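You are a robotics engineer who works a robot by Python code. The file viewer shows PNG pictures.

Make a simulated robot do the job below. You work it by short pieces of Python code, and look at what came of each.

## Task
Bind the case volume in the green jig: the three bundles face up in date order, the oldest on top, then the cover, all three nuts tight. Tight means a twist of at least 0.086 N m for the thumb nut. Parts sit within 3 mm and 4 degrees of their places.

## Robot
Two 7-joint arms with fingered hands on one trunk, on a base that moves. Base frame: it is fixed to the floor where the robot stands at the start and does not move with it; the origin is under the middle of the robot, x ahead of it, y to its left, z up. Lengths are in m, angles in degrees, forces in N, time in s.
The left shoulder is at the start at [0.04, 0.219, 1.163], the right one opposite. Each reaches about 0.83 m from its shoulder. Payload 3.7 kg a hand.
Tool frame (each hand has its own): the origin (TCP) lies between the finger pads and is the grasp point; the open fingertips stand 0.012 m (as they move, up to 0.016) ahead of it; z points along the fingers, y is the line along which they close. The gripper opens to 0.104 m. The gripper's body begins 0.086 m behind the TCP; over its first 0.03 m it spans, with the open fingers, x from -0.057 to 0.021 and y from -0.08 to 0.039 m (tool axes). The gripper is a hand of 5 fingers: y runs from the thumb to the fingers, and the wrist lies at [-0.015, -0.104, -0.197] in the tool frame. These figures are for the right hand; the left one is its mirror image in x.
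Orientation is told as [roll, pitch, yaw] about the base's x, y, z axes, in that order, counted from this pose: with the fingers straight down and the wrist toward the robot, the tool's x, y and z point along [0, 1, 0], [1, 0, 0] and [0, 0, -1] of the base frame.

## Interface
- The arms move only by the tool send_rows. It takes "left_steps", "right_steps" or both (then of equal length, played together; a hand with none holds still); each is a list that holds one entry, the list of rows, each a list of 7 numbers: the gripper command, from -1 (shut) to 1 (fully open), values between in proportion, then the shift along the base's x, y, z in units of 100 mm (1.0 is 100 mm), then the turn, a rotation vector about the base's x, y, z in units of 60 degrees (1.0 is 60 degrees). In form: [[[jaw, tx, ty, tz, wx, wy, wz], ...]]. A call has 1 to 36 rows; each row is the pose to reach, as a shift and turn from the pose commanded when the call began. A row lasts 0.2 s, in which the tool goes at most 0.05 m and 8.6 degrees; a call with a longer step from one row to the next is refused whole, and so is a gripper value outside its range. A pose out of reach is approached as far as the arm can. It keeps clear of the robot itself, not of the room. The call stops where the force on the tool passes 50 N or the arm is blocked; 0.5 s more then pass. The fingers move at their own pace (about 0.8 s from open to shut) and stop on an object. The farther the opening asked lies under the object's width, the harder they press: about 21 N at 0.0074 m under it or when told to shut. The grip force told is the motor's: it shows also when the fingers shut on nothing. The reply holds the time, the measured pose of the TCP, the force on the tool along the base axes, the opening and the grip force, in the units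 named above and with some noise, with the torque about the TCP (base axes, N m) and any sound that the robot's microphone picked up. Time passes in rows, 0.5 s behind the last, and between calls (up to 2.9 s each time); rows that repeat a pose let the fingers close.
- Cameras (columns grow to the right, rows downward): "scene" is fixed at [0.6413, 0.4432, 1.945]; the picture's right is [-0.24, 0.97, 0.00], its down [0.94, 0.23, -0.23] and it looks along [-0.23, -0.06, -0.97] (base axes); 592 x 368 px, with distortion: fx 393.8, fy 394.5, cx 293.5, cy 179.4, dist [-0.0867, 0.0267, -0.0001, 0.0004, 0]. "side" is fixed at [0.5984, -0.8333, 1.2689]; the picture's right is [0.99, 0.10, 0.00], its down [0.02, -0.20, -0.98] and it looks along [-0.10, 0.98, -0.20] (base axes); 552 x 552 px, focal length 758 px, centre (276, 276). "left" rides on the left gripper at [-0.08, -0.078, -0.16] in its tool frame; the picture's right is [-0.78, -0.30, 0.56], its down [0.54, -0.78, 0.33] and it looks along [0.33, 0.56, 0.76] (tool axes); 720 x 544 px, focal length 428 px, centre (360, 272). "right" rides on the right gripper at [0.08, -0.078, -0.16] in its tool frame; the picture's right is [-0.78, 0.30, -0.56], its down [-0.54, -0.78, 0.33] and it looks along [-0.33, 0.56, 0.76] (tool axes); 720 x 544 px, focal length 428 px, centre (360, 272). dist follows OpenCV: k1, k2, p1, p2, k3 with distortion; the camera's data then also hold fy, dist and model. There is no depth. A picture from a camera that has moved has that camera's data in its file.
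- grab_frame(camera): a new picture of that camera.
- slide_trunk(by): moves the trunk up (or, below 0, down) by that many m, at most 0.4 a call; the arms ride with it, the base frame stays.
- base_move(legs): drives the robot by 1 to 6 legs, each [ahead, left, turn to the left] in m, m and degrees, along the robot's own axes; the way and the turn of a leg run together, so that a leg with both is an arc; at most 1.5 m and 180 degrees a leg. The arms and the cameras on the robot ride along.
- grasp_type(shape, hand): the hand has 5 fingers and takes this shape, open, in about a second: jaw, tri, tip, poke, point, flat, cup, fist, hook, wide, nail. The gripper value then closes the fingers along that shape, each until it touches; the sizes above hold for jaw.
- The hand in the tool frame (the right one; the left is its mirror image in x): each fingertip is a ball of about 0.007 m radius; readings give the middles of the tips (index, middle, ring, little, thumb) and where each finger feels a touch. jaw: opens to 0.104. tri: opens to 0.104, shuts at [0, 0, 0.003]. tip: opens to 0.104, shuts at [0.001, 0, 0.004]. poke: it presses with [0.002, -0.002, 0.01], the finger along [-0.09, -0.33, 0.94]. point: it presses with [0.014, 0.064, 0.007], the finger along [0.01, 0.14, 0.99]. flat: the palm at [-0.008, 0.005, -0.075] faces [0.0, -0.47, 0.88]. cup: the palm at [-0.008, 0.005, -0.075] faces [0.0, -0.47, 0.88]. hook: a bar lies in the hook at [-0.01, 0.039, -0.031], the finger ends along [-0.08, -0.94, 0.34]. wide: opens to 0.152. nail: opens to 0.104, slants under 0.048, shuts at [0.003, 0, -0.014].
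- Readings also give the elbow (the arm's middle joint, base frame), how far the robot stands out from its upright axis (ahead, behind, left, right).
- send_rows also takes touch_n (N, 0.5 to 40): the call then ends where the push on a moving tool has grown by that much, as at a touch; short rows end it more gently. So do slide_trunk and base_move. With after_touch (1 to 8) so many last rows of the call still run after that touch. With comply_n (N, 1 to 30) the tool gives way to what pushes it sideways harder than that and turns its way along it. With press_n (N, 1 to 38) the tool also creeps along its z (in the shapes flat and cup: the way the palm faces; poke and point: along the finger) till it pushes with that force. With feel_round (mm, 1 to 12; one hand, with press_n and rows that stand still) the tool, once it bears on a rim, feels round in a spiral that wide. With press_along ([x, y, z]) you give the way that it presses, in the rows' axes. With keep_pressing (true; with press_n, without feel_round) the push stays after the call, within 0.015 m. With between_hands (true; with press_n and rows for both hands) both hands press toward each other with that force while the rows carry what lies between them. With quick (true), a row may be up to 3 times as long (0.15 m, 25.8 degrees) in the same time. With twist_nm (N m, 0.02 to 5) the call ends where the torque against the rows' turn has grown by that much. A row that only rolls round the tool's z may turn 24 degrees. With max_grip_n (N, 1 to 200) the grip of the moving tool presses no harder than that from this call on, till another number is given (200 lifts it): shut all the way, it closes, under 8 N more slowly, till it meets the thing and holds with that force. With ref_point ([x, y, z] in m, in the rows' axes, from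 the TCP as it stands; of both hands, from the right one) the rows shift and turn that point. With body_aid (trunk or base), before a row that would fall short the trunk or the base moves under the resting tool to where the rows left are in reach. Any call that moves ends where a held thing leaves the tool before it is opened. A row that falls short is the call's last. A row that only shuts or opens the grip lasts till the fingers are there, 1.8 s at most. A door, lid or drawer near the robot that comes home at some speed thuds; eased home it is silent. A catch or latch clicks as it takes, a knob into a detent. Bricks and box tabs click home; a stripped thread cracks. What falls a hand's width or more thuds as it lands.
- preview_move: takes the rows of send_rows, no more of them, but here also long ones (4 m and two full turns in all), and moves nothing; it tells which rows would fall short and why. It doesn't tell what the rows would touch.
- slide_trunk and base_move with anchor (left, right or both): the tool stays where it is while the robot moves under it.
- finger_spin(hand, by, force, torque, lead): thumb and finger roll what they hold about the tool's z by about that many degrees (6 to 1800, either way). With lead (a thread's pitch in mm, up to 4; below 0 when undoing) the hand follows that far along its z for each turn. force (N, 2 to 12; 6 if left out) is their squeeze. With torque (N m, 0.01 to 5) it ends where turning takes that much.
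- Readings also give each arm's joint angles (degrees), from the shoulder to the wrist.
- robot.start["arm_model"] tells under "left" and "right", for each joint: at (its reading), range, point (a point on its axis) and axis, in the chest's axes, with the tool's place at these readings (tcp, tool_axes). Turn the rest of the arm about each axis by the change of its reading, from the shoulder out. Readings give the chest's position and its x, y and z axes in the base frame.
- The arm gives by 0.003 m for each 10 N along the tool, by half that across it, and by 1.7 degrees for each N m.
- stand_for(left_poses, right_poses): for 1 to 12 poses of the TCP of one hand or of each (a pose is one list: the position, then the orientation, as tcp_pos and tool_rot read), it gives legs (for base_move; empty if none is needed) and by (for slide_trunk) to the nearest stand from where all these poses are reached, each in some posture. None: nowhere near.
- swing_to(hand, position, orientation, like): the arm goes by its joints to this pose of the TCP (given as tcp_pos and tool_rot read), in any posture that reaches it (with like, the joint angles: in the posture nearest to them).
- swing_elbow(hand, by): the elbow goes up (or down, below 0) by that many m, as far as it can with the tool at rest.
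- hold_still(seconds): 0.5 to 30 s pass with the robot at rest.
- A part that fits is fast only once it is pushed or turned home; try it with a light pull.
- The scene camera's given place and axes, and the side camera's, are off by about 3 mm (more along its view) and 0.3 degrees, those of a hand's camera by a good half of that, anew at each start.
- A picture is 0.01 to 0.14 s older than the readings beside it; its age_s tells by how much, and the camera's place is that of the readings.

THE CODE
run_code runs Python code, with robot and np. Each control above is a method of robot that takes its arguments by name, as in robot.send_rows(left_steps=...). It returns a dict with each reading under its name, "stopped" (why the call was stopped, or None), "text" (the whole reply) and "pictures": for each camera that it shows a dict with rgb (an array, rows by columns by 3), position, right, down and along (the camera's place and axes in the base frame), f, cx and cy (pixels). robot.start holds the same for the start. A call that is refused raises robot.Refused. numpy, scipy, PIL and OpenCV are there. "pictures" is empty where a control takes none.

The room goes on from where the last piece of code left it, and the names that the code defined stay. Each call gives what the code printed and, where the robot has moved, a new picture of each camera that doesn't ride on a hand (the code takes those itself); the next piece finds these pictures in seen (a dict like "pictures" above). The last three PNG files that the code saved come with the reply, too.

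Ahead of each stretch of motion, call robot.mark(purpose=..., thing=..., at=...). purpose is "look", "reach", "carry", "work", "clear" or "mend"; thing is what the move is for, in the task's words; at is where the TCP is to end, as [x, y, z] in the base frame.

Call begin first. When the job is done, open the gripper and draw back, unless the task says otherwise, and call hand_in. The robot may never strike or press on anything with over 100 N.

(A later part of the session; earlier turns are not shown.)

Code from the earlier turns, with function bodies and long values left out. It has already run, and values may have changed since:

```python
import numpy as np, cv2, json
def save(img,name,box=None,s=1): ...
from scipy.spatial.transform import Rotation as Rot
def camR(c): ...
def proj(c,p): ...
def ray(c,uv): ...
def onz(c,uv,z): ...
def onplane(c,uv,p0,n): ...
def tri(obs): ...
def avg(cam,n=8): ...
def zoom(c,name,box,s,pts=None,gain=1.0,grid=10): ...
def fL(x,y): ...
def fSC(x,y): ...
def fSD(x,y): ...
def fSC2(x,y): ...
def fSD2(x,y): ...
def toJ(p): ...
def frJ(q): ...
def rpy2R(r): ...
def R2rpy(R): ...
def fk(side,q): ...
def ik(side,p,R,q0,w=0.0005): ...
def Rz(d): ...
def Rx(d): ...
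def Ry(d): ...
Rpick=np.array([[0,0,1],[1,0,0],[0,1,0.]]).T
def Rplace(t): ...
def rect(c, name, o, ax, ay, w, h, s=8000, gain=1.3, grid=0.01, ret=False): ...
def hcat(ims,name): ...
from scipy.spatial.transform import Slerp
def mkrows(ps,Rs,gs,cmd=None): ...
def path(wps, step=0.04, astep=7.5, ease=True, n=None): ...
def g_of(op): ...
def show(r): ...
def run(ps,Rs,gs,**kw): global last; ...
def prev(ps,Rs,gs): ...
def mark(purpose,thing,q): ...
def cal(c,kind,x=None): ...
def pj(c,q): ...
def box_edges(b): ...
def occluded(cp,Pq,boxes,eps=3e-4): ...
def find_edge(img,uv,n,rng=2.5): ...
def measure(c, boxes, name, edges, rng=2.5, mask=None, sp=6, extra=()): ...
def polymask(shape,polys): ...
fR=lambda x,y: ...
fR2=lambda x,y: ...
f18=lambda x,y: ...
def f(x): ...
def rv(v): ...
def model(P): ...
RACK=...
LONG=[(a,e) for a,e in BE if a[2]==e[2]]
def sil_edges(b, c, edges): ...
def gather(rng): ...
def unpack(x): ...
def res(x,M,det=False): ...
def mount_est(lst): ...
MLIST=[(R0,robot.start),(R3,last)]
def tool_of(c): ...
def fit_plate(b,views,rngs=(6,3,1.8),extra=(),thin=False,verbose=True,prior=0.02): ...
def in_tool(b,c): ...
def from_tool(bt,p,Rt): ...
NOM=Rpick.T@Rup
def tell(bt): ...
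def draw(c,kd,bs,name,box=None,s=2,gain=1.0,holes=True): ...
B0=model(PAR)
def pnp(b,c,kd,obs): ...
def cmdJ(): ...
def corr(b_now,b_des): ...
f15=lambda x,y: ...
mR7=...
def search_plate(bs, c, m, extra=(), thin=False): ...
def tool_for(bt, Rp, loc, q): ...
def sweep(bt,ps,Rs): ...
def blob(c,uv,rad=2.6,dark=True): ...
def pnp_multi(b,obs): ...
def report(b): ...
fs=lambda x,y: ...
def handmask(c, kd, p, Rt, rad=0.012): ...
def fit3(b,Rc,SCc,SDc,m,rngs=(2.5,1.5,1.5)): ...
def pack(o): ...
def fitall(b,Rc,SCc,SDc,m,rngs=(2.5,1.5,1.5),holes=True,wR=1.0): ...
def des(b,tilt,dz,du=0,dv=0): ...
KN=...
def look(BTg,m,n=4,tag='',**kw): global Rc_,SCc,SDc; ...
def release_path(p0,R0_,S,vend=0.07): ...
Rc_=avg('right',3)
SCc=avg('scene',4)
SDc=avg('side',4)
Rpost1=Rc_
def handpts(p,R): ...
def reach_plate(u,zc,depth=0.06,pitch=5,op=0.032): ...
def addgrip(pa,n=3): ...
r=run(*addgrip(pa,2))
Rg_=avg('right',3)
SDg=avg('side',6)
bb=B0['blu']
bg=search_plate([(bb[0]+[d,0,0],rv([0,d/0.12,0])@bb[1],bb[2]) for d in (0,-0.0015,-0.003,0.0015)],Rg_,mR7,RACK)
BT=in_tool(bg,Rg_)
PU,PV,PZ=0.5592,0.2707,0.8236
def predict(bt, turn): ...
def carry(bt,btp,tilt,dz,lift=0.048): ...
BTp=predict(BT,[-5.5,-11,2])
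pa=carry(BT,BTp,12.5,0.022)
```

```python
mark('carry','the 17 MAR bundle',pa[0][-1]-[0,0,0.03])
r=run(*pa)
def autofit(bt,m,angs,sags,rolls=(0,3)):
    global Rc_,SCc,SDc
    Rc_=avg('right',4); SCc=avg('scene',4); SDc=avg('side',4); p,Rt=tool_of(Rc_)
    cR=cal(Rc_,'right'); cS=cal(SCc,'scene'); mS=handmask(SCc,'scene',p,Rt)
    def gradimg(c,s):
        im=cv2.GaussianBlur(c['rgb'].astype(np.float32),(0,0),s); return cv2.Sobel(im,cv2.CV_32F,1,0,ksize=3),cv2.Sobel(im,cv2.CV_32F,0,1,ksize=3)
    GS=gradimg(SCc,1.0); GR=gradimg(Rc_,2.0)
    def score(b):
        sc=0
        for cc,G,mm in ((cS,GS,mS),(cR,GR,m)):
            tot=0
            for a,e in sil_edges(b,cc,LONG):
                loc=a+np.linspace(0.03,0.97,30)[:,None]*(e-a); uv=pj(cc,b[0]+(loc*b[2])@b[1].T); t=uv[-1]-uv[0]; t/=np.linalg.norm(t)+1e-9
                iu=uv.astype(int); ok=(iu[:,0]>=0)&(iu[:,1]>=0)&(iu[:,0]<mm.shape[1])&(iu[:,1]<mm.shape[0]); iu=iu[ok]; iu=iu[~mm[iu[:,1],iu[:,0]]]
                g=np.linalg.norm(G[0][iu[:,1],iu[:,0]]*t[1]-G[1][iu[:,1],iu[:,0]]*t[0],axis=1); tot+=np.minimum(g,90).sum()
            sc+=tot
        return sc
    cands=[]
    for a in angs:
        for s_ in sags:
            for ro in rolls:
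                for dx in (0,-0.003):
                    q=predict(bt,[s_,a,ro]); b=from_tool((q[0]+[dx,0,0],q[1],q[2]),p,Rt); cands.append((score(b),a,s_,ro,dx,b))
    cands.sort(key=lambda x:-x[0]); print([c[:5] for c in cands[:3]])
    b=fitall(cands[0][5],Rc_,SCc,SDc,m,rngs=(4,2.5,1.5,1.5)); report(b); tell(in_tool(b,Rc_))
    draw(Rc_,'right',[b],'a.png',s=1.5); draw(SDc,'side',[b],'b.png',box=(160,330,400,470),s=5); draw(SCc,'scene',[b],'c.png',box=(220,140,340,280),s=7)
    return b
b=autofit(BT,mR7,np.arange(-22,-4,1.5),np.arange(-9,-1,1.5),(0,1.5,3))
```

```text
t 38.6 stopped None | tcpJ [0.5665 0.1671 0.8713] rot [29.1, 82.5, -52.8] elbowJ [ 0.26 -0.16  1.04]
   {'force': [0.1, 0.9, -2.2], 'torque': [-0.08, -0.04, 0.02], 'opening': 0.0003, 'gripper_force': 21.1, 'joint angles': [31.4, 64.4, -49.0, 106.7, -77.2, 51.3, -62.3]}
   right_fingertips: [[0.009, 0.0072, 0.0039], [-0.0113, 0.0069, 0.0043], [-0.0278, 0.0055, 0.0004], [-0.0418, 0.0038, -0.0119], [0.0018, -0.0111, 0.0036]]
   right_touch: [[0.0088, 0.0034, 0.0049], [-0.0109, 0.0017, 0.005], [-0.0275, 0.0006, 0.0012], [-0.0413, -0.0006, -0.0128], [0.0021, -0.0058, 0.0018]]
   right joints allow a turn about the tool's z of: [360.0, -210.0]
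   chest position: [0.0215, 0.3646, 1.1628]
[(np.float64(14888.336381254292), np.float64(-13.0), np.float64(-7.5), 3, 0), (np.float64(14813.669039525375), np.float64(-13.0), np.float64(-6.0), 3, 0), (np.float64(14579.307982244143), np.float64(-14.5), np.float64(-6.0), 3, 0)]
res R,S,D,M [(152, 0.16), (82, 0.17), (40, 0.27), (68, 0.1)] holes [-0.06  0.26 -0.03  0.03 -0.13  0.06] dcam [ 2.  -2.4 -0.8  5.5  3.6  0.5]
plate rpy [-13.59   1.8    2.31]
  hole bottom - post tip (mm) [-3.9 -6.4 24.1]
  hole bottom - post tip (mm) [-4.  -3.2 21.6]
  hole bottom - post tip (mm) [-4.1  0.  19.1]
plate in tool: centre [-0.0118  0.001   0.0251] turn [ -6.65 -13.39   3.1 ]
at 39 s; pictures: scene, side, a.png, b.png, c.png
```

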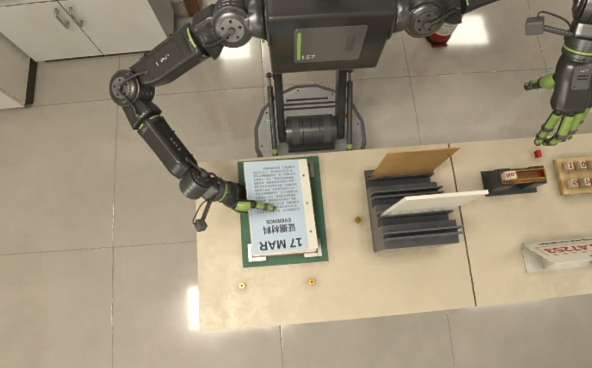

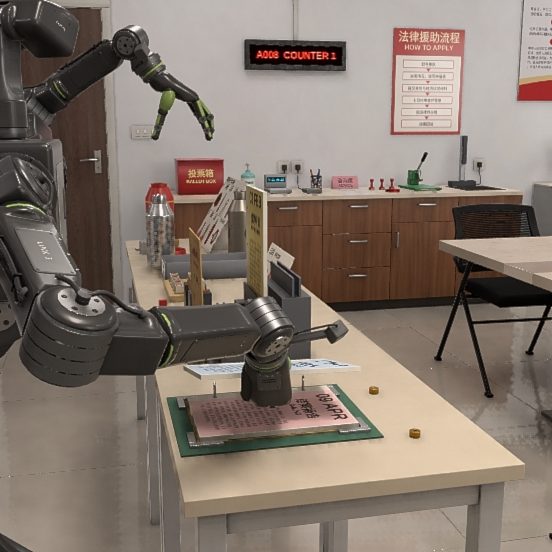

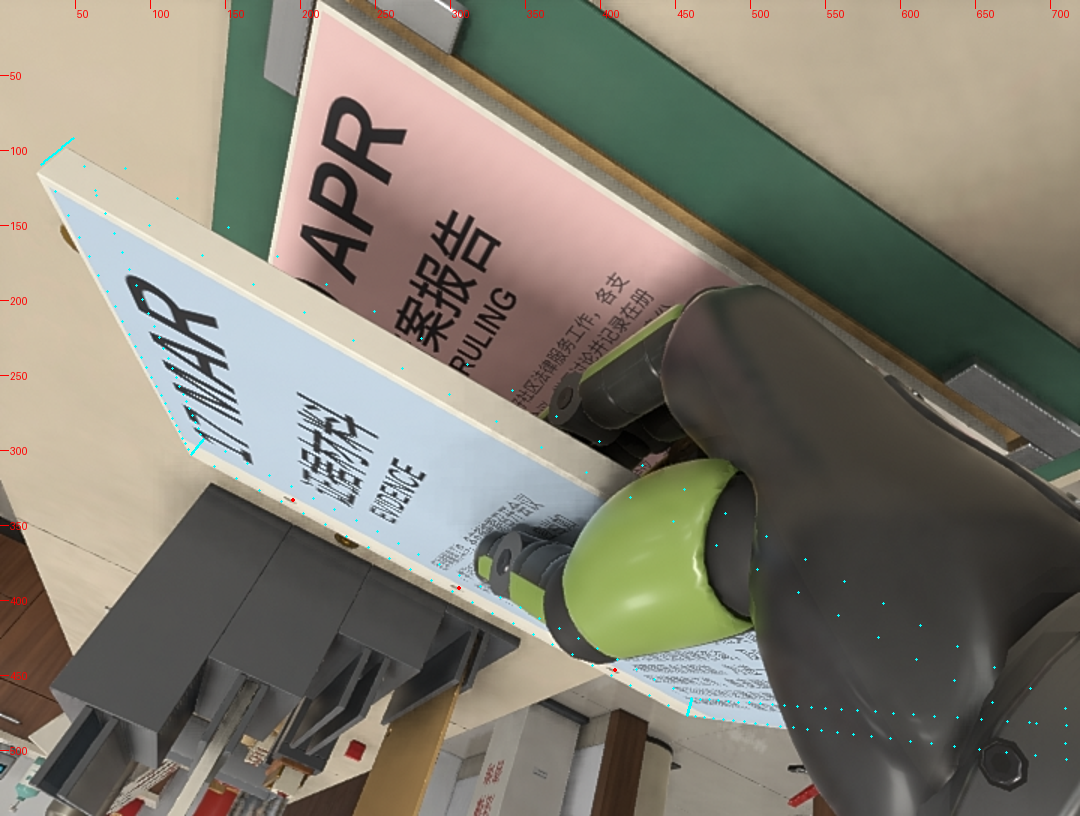

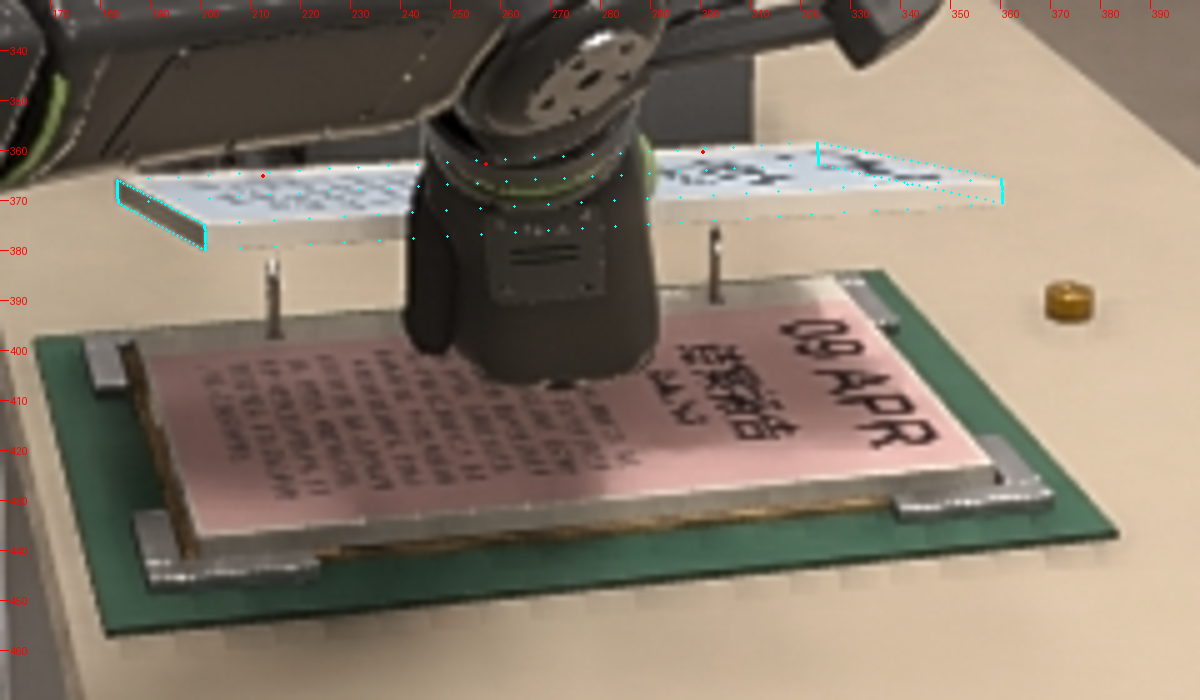

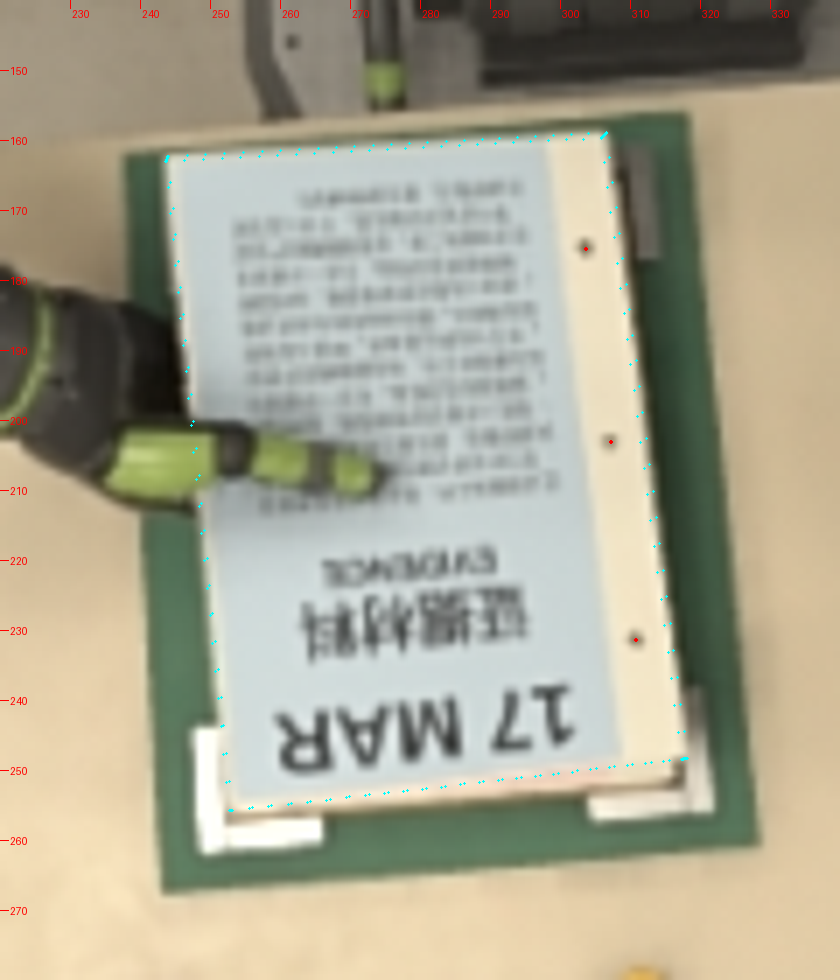

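```python
b2=fitall(b,Rc_,SCc,SDc,mR7,rngs=(1.5,1.5),wR=0.05); report(b2)
BT=in_tool(b2,Rc_)
for tl in (12,13,14):
    p1,R1_=corr(b2,des(b2,tl,0.0)); print(tl,p1,'knuckle z',(p1+KN@R1_.T)[:,2].min())
p1,R1_=corr(b2,des(b2,13,0.004,dv=-0.0004))
pa=path([(p1,R1_,-1)],step=0.008,astep=2); pa=[x+[x[-1]] for x in pa]
r=run(*pa)
b=look(BT,mR7,rngs=(2.5,1.5,1.5),wR=0.3)
```

```text
res R,S,D,M [(86, 1.53), (81, 0.12), (41, 0.3), (20, 0.15)] holes [-0.04  0.17 -0.02 -0.03 -0.14  0.02] dcam [ 0.3 -0.4  0.7 -0.2 -0.   0.1]
plate rpy [-13.21   1.87   2.29]
  hole bottom - post tip (mm) [-3.9 -6.3 25. ]
  hole bottom - post tip (mm) [-4.  -3.1 22.4]
  hole bottom - post tip (mm) [-4.1  0.  19.8]
12 [0.5651 0.1691 0.846 ] knuckle z 0.8059318692995235
13 [0.5651 0.1695 0.8478] knuckle z 0.8082503689475904
14 [0.5651 0.1699 0.8495] knuckle z 0.810573544241971
t 39.9 stopped None | tcpJ [0.5646 0.1713 0.8517] rot [41.2, 82.0, -43.2] elbowJ [ 0.26 -0.16  1.03]
   {'force': [0.8, 0.9, -3.3], 'torque': [-0.1, 0.02, 0.04], 'opening': 0.0009, 'gripper_force': 21.1, 'joint angles': [28.4, 63.9, -50.0, 107.2, -80.3, 45.6, -61.9]}
   right_fingertips: [[0.0066, 0.0078, 0.0037], [-0.0113, 0.0069, 0.0043], [-0.0278, 0.0055, 0.0004], [-0.0418, 0.0038, -0.0119], [0.0016, -0.0108, 0.0031]]
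   right_touch: [[0.0058, 0.0038, 0.0054], [-0.0111, 0.0022, 0.0044], [-0.0276, 0.0008, 0.001], -, [0.001, -0.006, 0.002]]
   right joints allow a turn about the tool's z of: [360.0, -210.0]
   chest position: [0.0214, 0.3646, 1.1628]
res R,S,D,M [(150, 0.14), (85, 0.19), (40, 0.22), (68, 0.06)] holes [ 0.09 -0.15  0.13  0.09 -0.11  0.  ] dcam [ 0.6 -0.2  0.3  0.2  0.1 -1.5]
plate rpy [-13.4    1.78   0.1 ]
  hole bottom - post tip (mm) [-2.1  1.2  5. ]
  hole bottom - post tip (mm) [-2.1  1.3  2.5]
  hole bottom - post tip (mm) [-2.1  1.5 -0. ]
plate in tool: centre [-0.0137  0.0004  0.0264] turn [ -6.89 -13.74   4.65]
at 40 s; pictures: scene, side, a.png, b.png, c.png
```

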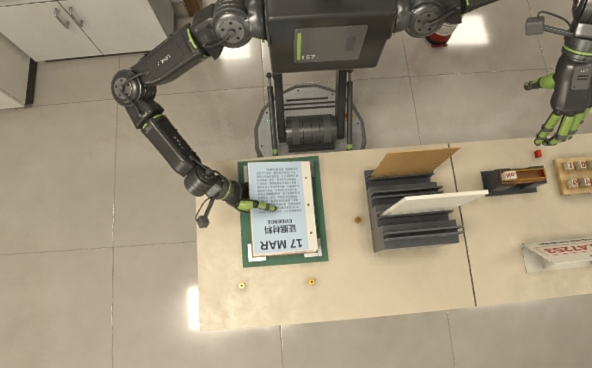

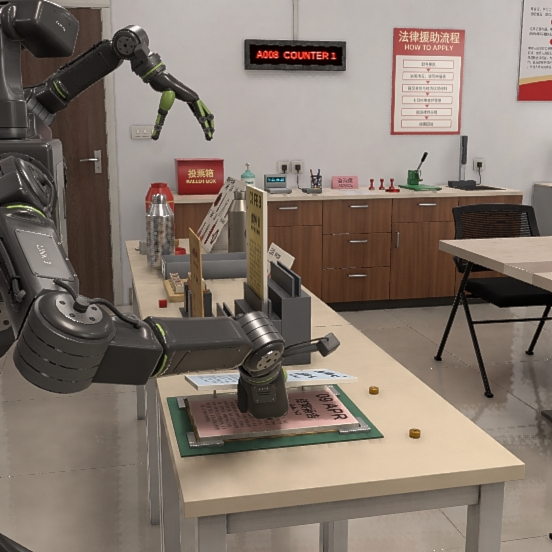

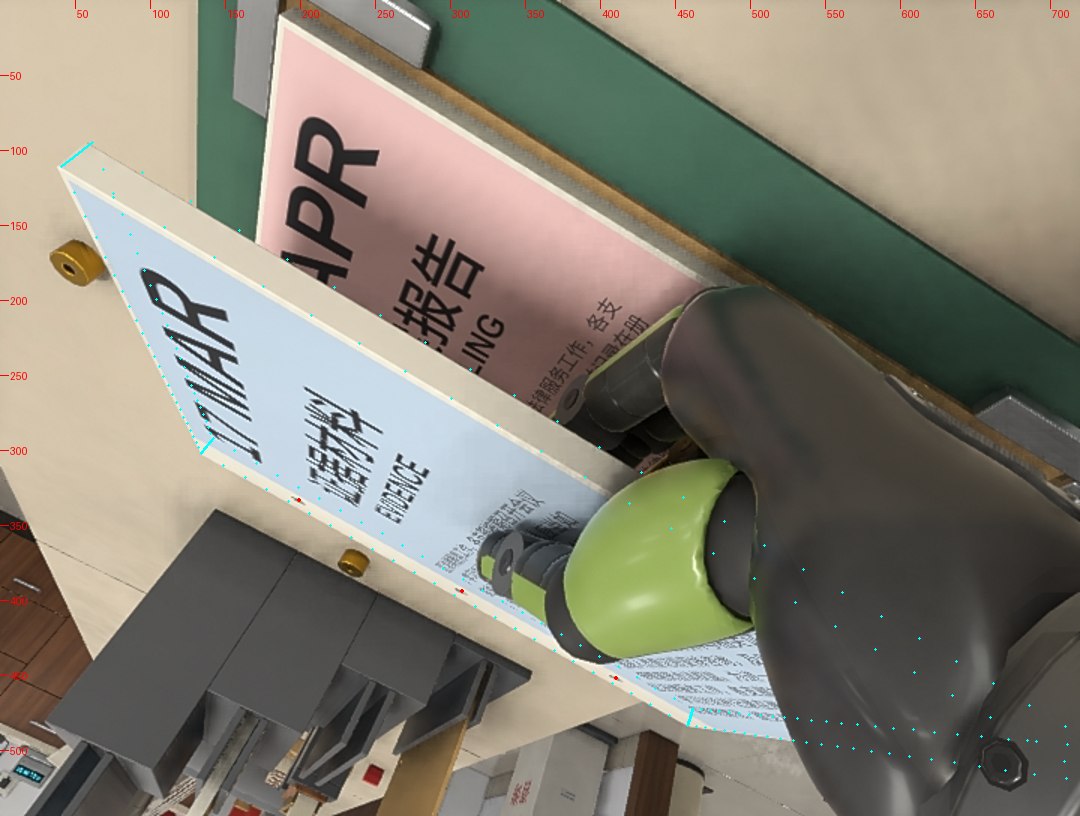

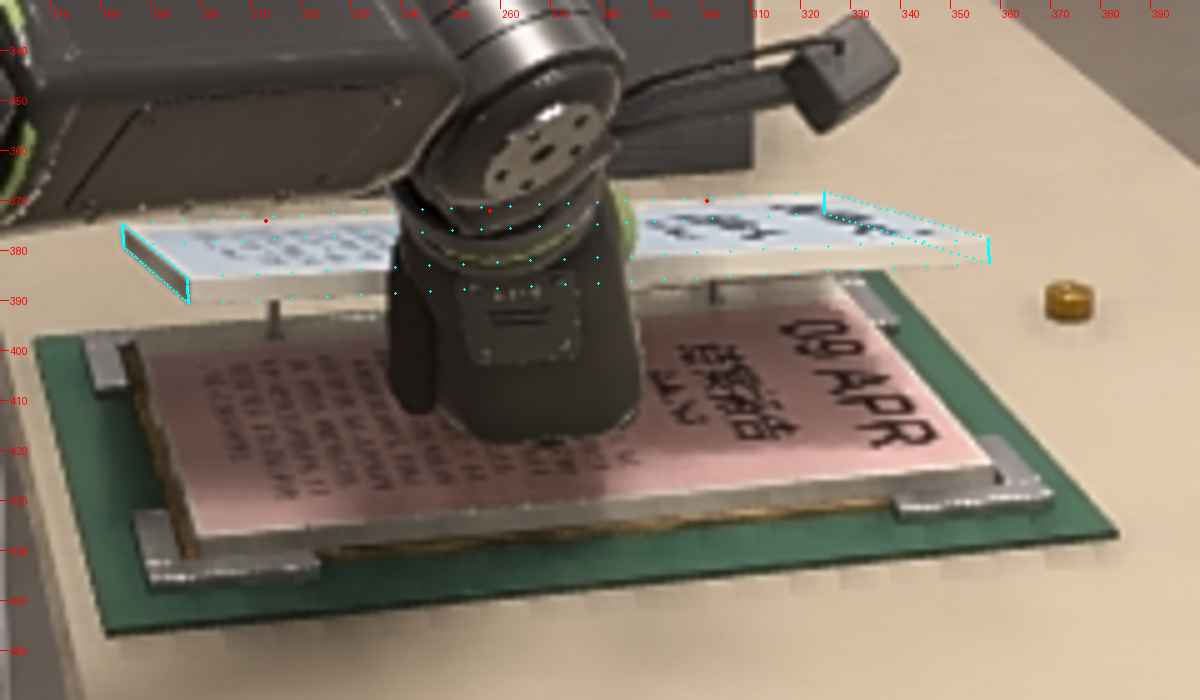

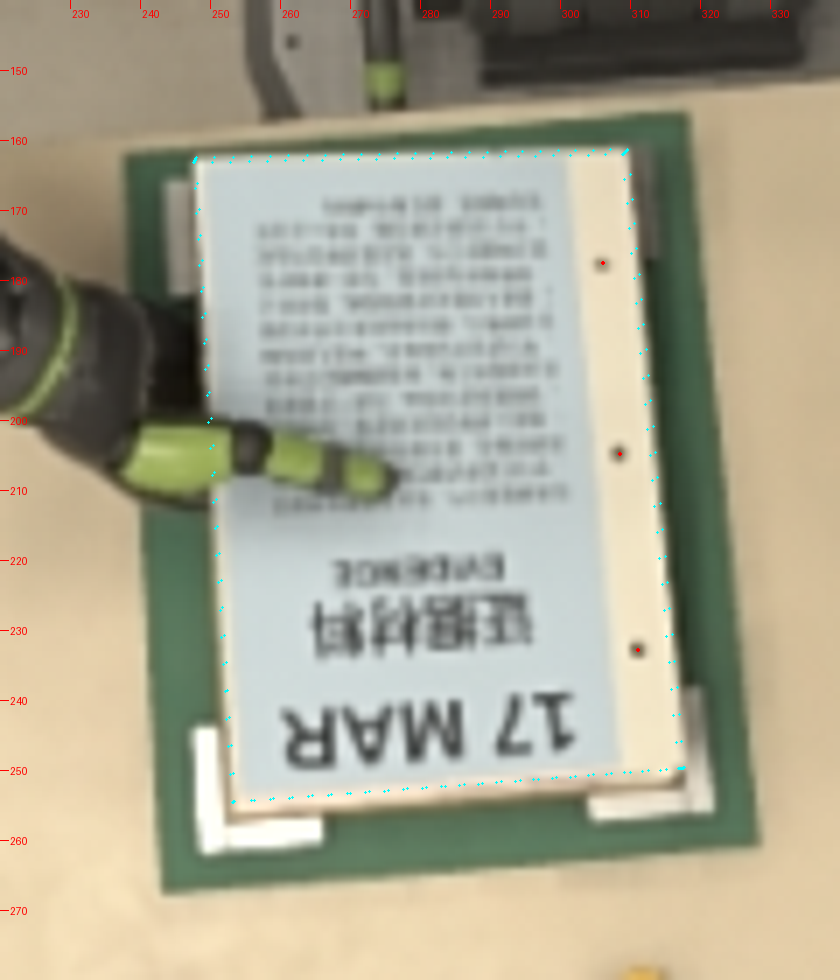

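```python
BT=in_tool(b,Rc_)
p1,R1_=corr(b,des(b,13.4,0.0025,dv=-0.0004))
pa=path([(p1,R1_,-1)],step=0.003,astep=1,ease=False); pa=[x+[x[-1]] for x in pa]
r=run(*pa)
b=look(BT,mR7,rngs=(3,2.5,1.5,1.5),wR=0.3)
```

```text
t 40.6 stopped None | tcpJ [0.5662 0.168  0.8534] rot [52.2, 81.0, -33.0] elbowJ [ 0.25 -0.16  1.04]
   {'force': [0.8, -0.6, -2.8], 'torque': [-0.1, -0.04, 0.03], 'opening': 0.0013, 'gripper_force': 20.8, 'joint angles': [27.4, 64.5, -49.6, 107.7, -80.7, 43.5, -62.9]}
   right_fingertips: [[0.0067, 0.0069, 0.0038], [-0.0113, 0.0069, 0.0043], [-0.0278, 0.0055, 0.0004], [-0.0418, 0.0038, -0.0119], [0.0015, -0.0104, 0.0024]]
   right_touch: [[0.0071, 0.0028, 0.0051], [-0.011, 0.0025, 0.0048], [-0.027, -0.0001, 0.0003], [-0.0421, -0.002, -0.0122], [0.001, -0.0054, 0.002]]
   right joints allow a turn about the tool's z of: [360.0, -210.0]
   chest position: [0.0214, 0.3645, 1.1627]
res R,S,D,M [(57, 0.9), (99, 0.18), (33, 0.27), (70, 0.04)] holes [-0.04  0.03  0.21  0.18  0.05  0.09] dcam [ 0.4 -0.8 -0.3  0.1 -0.3 -1. ]
plate rpy [-13.2   -0.07  -0.8 ]
  hole bottom - post tip (mm) [ 2.6 -0.3  1.7]
  hole bottom - post tip (mm) [ 2.6 -1.4  1.8]
  hole bottom - post tip (mm) [ 2.6 -2.5  1.9]
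plate in tool: centre [-0.0123  0.0021  0.0259] turn [ -6.72 -13.41   4.75]
at 41 s; pictures: scene, side, a.png, b.png, c.png
```

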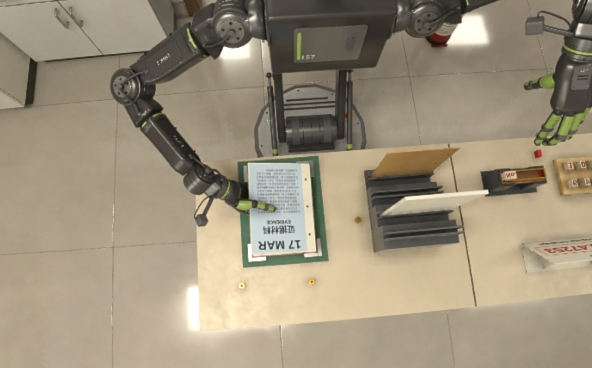

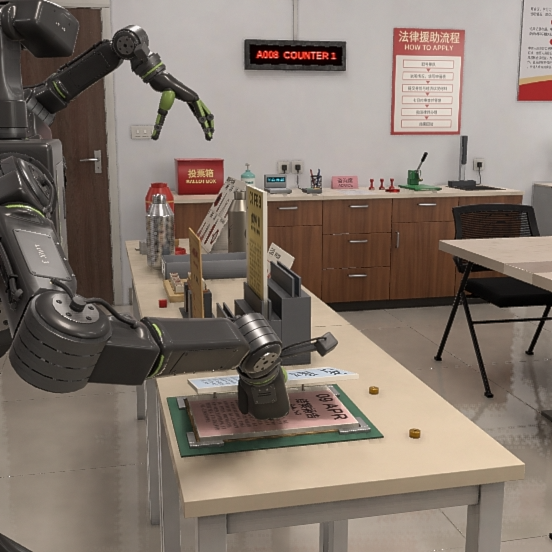

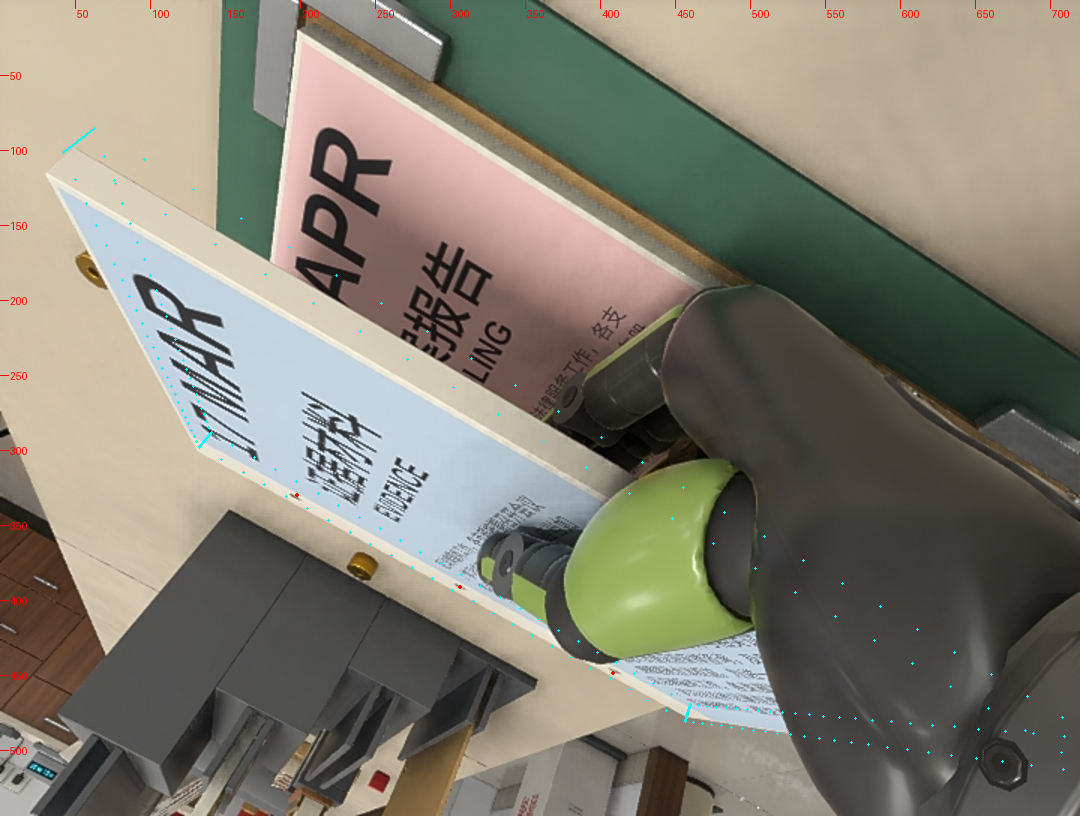

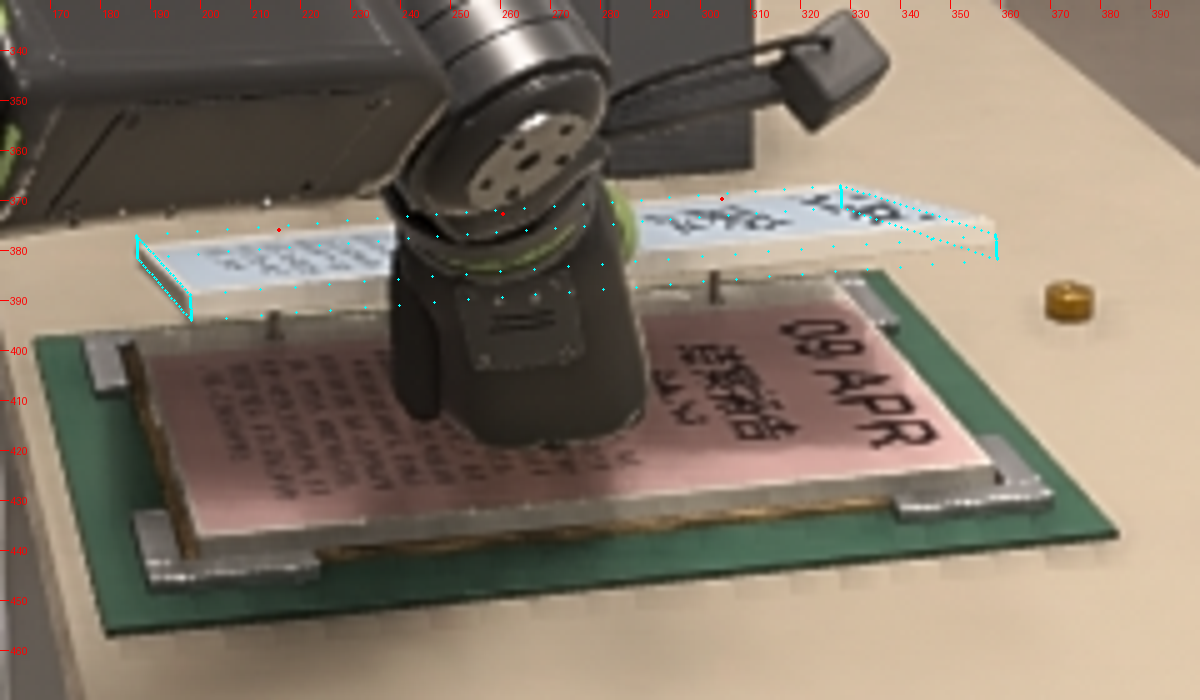

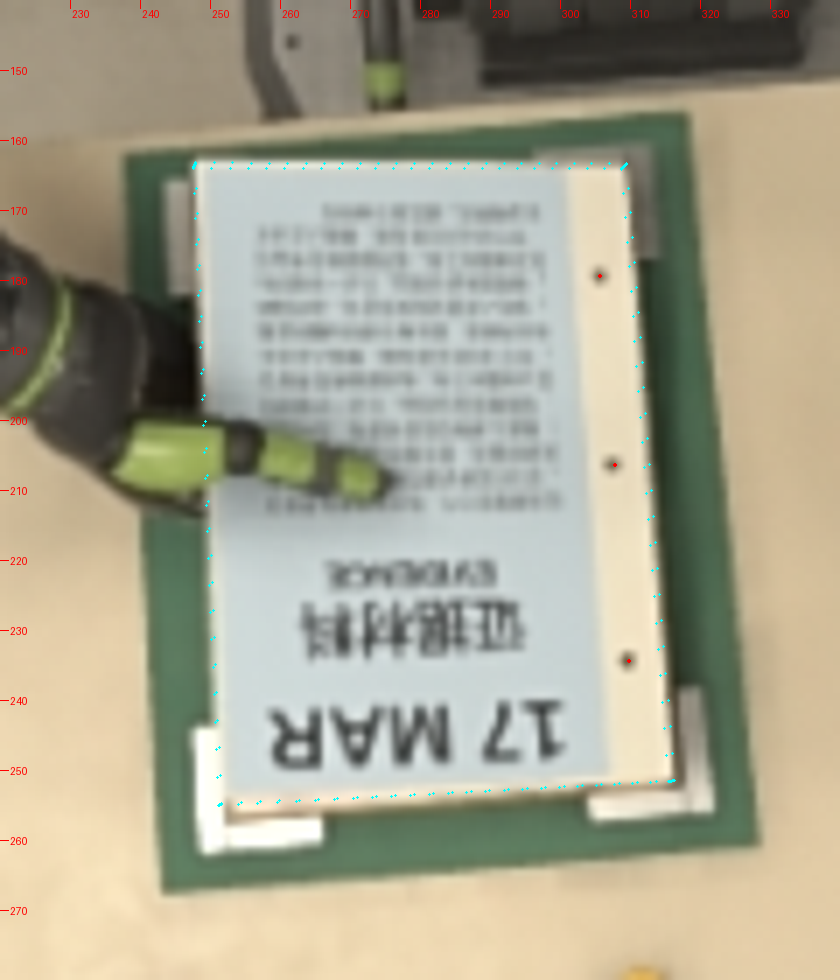

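```python
def gradimg(c,s):
    im=cv2.GaussianBlur(c['rgb'].astype(np.float32),(0,0),s); return cv2.Sobel(im,cv2.CV_32F,1,0,ksize=3),cv2.Sobel(im,cv2.CV_32F,0,1,ksize=3)
def robust_look(bt,m,n=2,show_=False,**kw):
    global Rc_,SCc,SDc
    Rc_=avg('right',n); SCc=avg('scene',n+1); SDc=avg('side',n); p,Rt=tool_of(Rc_); cR=cal(Rc_,'right')
    b0=from_tool(bt,p,Rt); best=None
    # the hand camera gives the roll and sag, the fixed cameras the rest
    for ro in (-1.2,0,1.2):
        bb=(b0[0],b0[1]@Ry(ro),b0[2]); bb=fit_plate(bb,[(Rc_,'right',m),(SCc,'scene',handmask(SCc,'scene',p,Rt))],rngs=(8,5,2.5),verbose=False)
        o=measure(cR,{'p':bb},'p',LONG,2.0,m,sp=5); d=pack(o); e=((pj(cR,bb[0]+(d[0]*bb[2])@bb[1].T)-d[1])*d[2]).sum(1); k=(np.abs(e)<0.5).sum()
        if best is None or k>best[0]: best=(k,bb)
    b=fitall(best[1],Rc_,SCc,SDc,m,rngs=(2.5,1.5,1.5),**kw); report(b); tell(in_tool(b,Rc_))
    if show_:
        draw(Rc_,'right',[b],'a.png',s=1.5); draw(SDc,'side',[b],'b.png',box=(160,330,400,470),s=5); draw(SCc,'scene',[b],'c.png',box=(220,140,340,280),s=7)
    return b
b=robust_look(BT,mR7,wR=0.5); print(tool_of(Rc_)[0])
for i in range(2):
    r=robot.hold_still(seconds=0.5); print(r['t'],r['right_fingertips'],r['right_force'])
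    b=robust_look(BT,mR7,wR=0.5,show_=(i==1)); print(tool_of(Rc_)[0])
```

```text
res R,S,D,M [(149, 0.14), (98, 0.17), (38, 0.2), (72, 0.04)] holes [-0.11  0.12  0.18  0.15  0.06 -0.01] dcam [ 0.3 -0.6 -0.4 -0.5 -0.3 -0.9]
plate rpy [-14.42  -0.95  -0.73]
  hole bottom - post tip (mm) [ 2.5 -0.6  0. ]
  hole bottom - post tip (mm) [ 2.5 -1.6  1.3]
  hole bottom - post tip (mm) [ 2.5 -2.6  2.7]
plate in tool: centre [-0.0125  0.0009  0.026 ] turn [ -7.84 -13.37   3.73]
[0.5662 0.1686 0.8527]
41.1 [[0.0067, 0.0069, 0.0038], [-0.0113, 0.0069, 0.0043], [-0.0278, 0.0055, 0.0004], [-0.0418, 0.0038, -0.0119], [0.0015, -0.0104, 0.0024]] [-0.3, 0.2, -3.5]
res R,S,D,M [(148, 0.16), (95, 0.17), (35, 0.23), (70, 0.06)] holes [-0.03  0.04  0.08  0.17  0.01 -0.04] dcam [ 0.3 -0.7 -0.4 -0.7 -0.1 -0.5]
plate rpy [-14.29  -0.93  -0.72]
  hole bottom - post tip (mm) [ 2.2 -0.4  0. ]
  hole bottom - post tip (mm) [ 2.2 -1.4  1.3]
  hole bottom - post tip (mm) [ 2.2 -2.4  2.6]
plate in tool: centre [-0.0126  0.001   0.0259] turn [ -7.71 -13.36   3.71]
[0.566  0.1689 0.8525]
41.6 [[0.0055, 0.0074, 0.0037], [-0.0113, 0.0069, 0.0043], [-0.0278, 0.0055, 0.0004], [-0.0418, 0.0038, -0.0119], [0.0015, -0.0104, 0.0024]] [0.3, -0.3, -3.2]
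res R,S,D,M [(147, 0.18), (95, 0.18), (37, 0.45), (71, 0.04)] holes [ 0.02  0.04  0.09  0.13  0.03 -0.08] dcam [ 0.3 -0.9 -0.1 -0.4  0.2 -0.4]
plate rpy [-14.15  -0.82  -0.71]
  hole bottom - post tip (mm) [ 2.  -0.3  0.2]
  hole bottom - post tip (mm) [ 2.  -1.3  1.3]
  hole bottom - post tip (mm) [ 2.  -2.3  2.5]
plate in tool: centre [-0.0127  0.0012  0.0259] turn [ -7.6  -13.37   3.82]
[0.566  0.1689 0.8526]
at 42 s; pictures: scene, side, a.png, b.png, c.png
```

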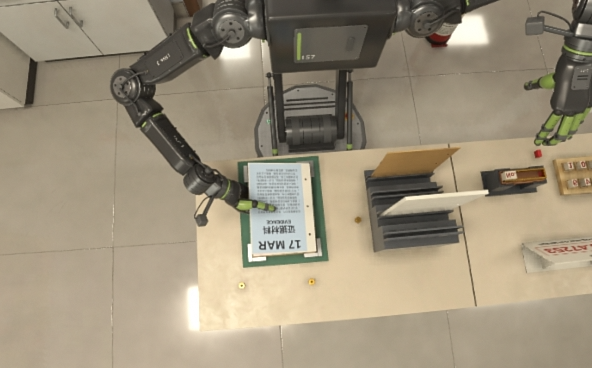

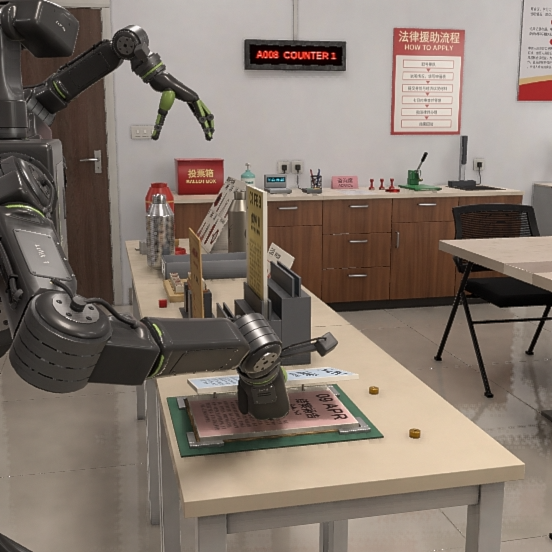

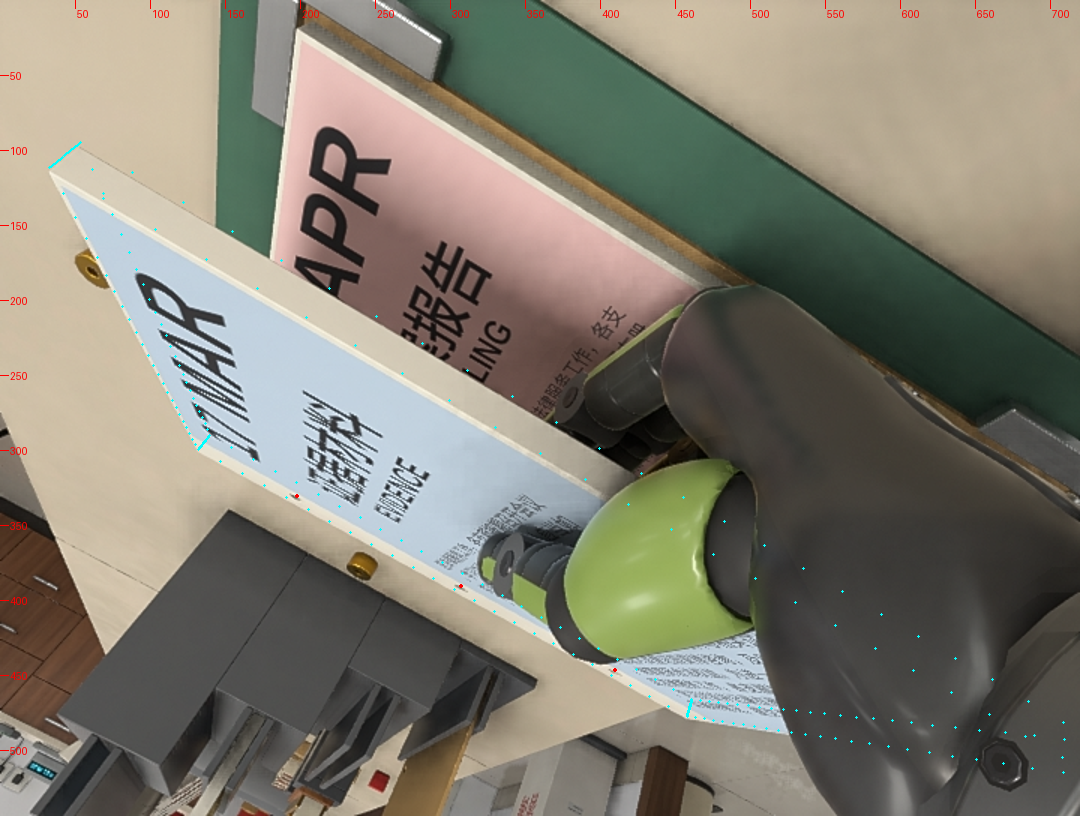

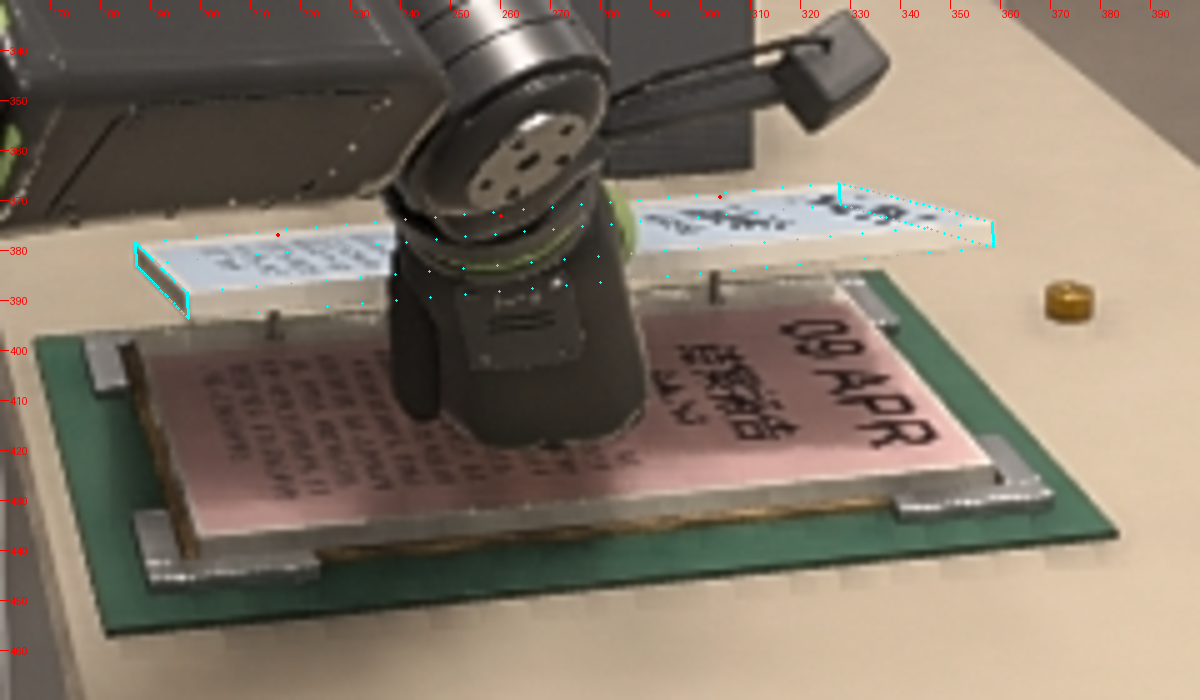

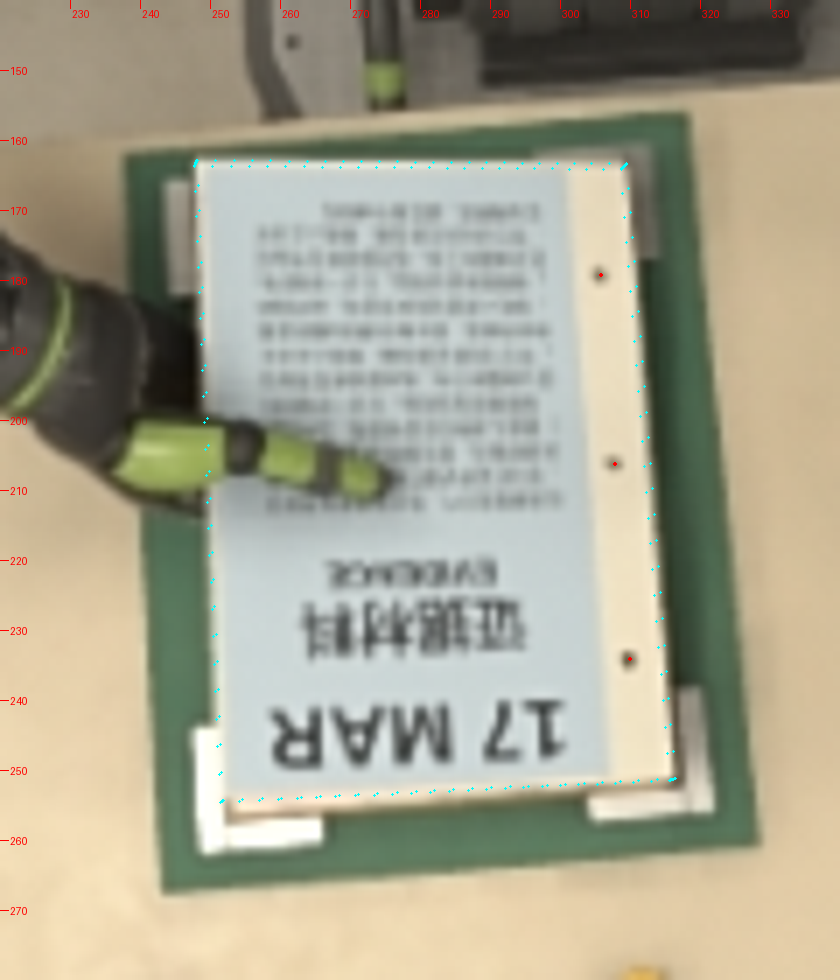

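```python
BT=in_tool(b,Rc_)
pA,RA=corr(b,des(b,14,0.0015,du=0.0002,dv=-0.0004)); pB,RB=corr(b,des(b,14,-0.012,du=0.0002,dv=-0.0009))
print(pB,(pB+KN@RB.T)[:,2].min())
ps=[pA,pA]+[pA+(pB-pA)*k/5 for k in range(1,6)]+[pB]; Rs=[RA]*8
r=run(ps,Rs,[-1]*8,touch_n=5)
b=robust_look(BT,mR7,wR=0.5,show_=True,holes=False)
zoom(Rc_,'a.png',(130,280,480,500),4)
```

```text
[0.566  0.1677 0.8383] 0.7984933018162487
t 43.4 stopped None | tcpJ [0.5642 0.1668 0.8376] rot [51.0, 81.6, -33.3] elbowJ [ 0.25 -0.16  1.03]
   {'force': [1.7, -1.4, -2.0], 'torque': [-0.01, -0.05, -0.02], 'opening': 0.0013, 'gripper_force': 20.8, 'joint angles': [26.3, 63.2, -49.7, 105.3, -79.1, 43.8, -66.3]}
   right_fingertips: [[0.0074, 0.0065, 0.004], [-0.0113, 0.0069, 0.0043], [-0.0278, 0.0055, 0.0004], [-0.0403, 0.0041, -0.012], [-0.0011, -0.0097, 0.0021]]
   right_touch: [[0.0074, 0.002, 0.0036], [-0.0096, 0.0011, 0.0051], [-0.0274, 0.0014, 0.0004], [-0.0406, -0.0012, -0.011], [-0.0017, -0.0057, 0.0018]]
   right joints allow a turn about the tool's z of: [360.0, -210.0]
   chest position: [0.0217, 0.3645, 1.1628]
res R,S,D,M [(89, 0.54), (68, 0.29), (42, 0.55), (70, 0.07)] holes [] dcam [ 1.1 -0.3 -1.  -0.1 -0.4 -2.5]
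plate rpy [-12.39  -0.6   -0.72]
  hole bottom - post tip (mm) [  3.2   1.6 -16.2]
  hole bottom - post tip (mm) [  3.1   0.6 -15.4]
  hole bottom - post tip (mm) [  3.1  -0.4 -14.6]
plate in tool: centre [-0.0115  0.0057  0.0283] turn [ -6.32 -12.55   4.03]
at 43 s; pictures: scene, side, b.png, c.png, a.png
```

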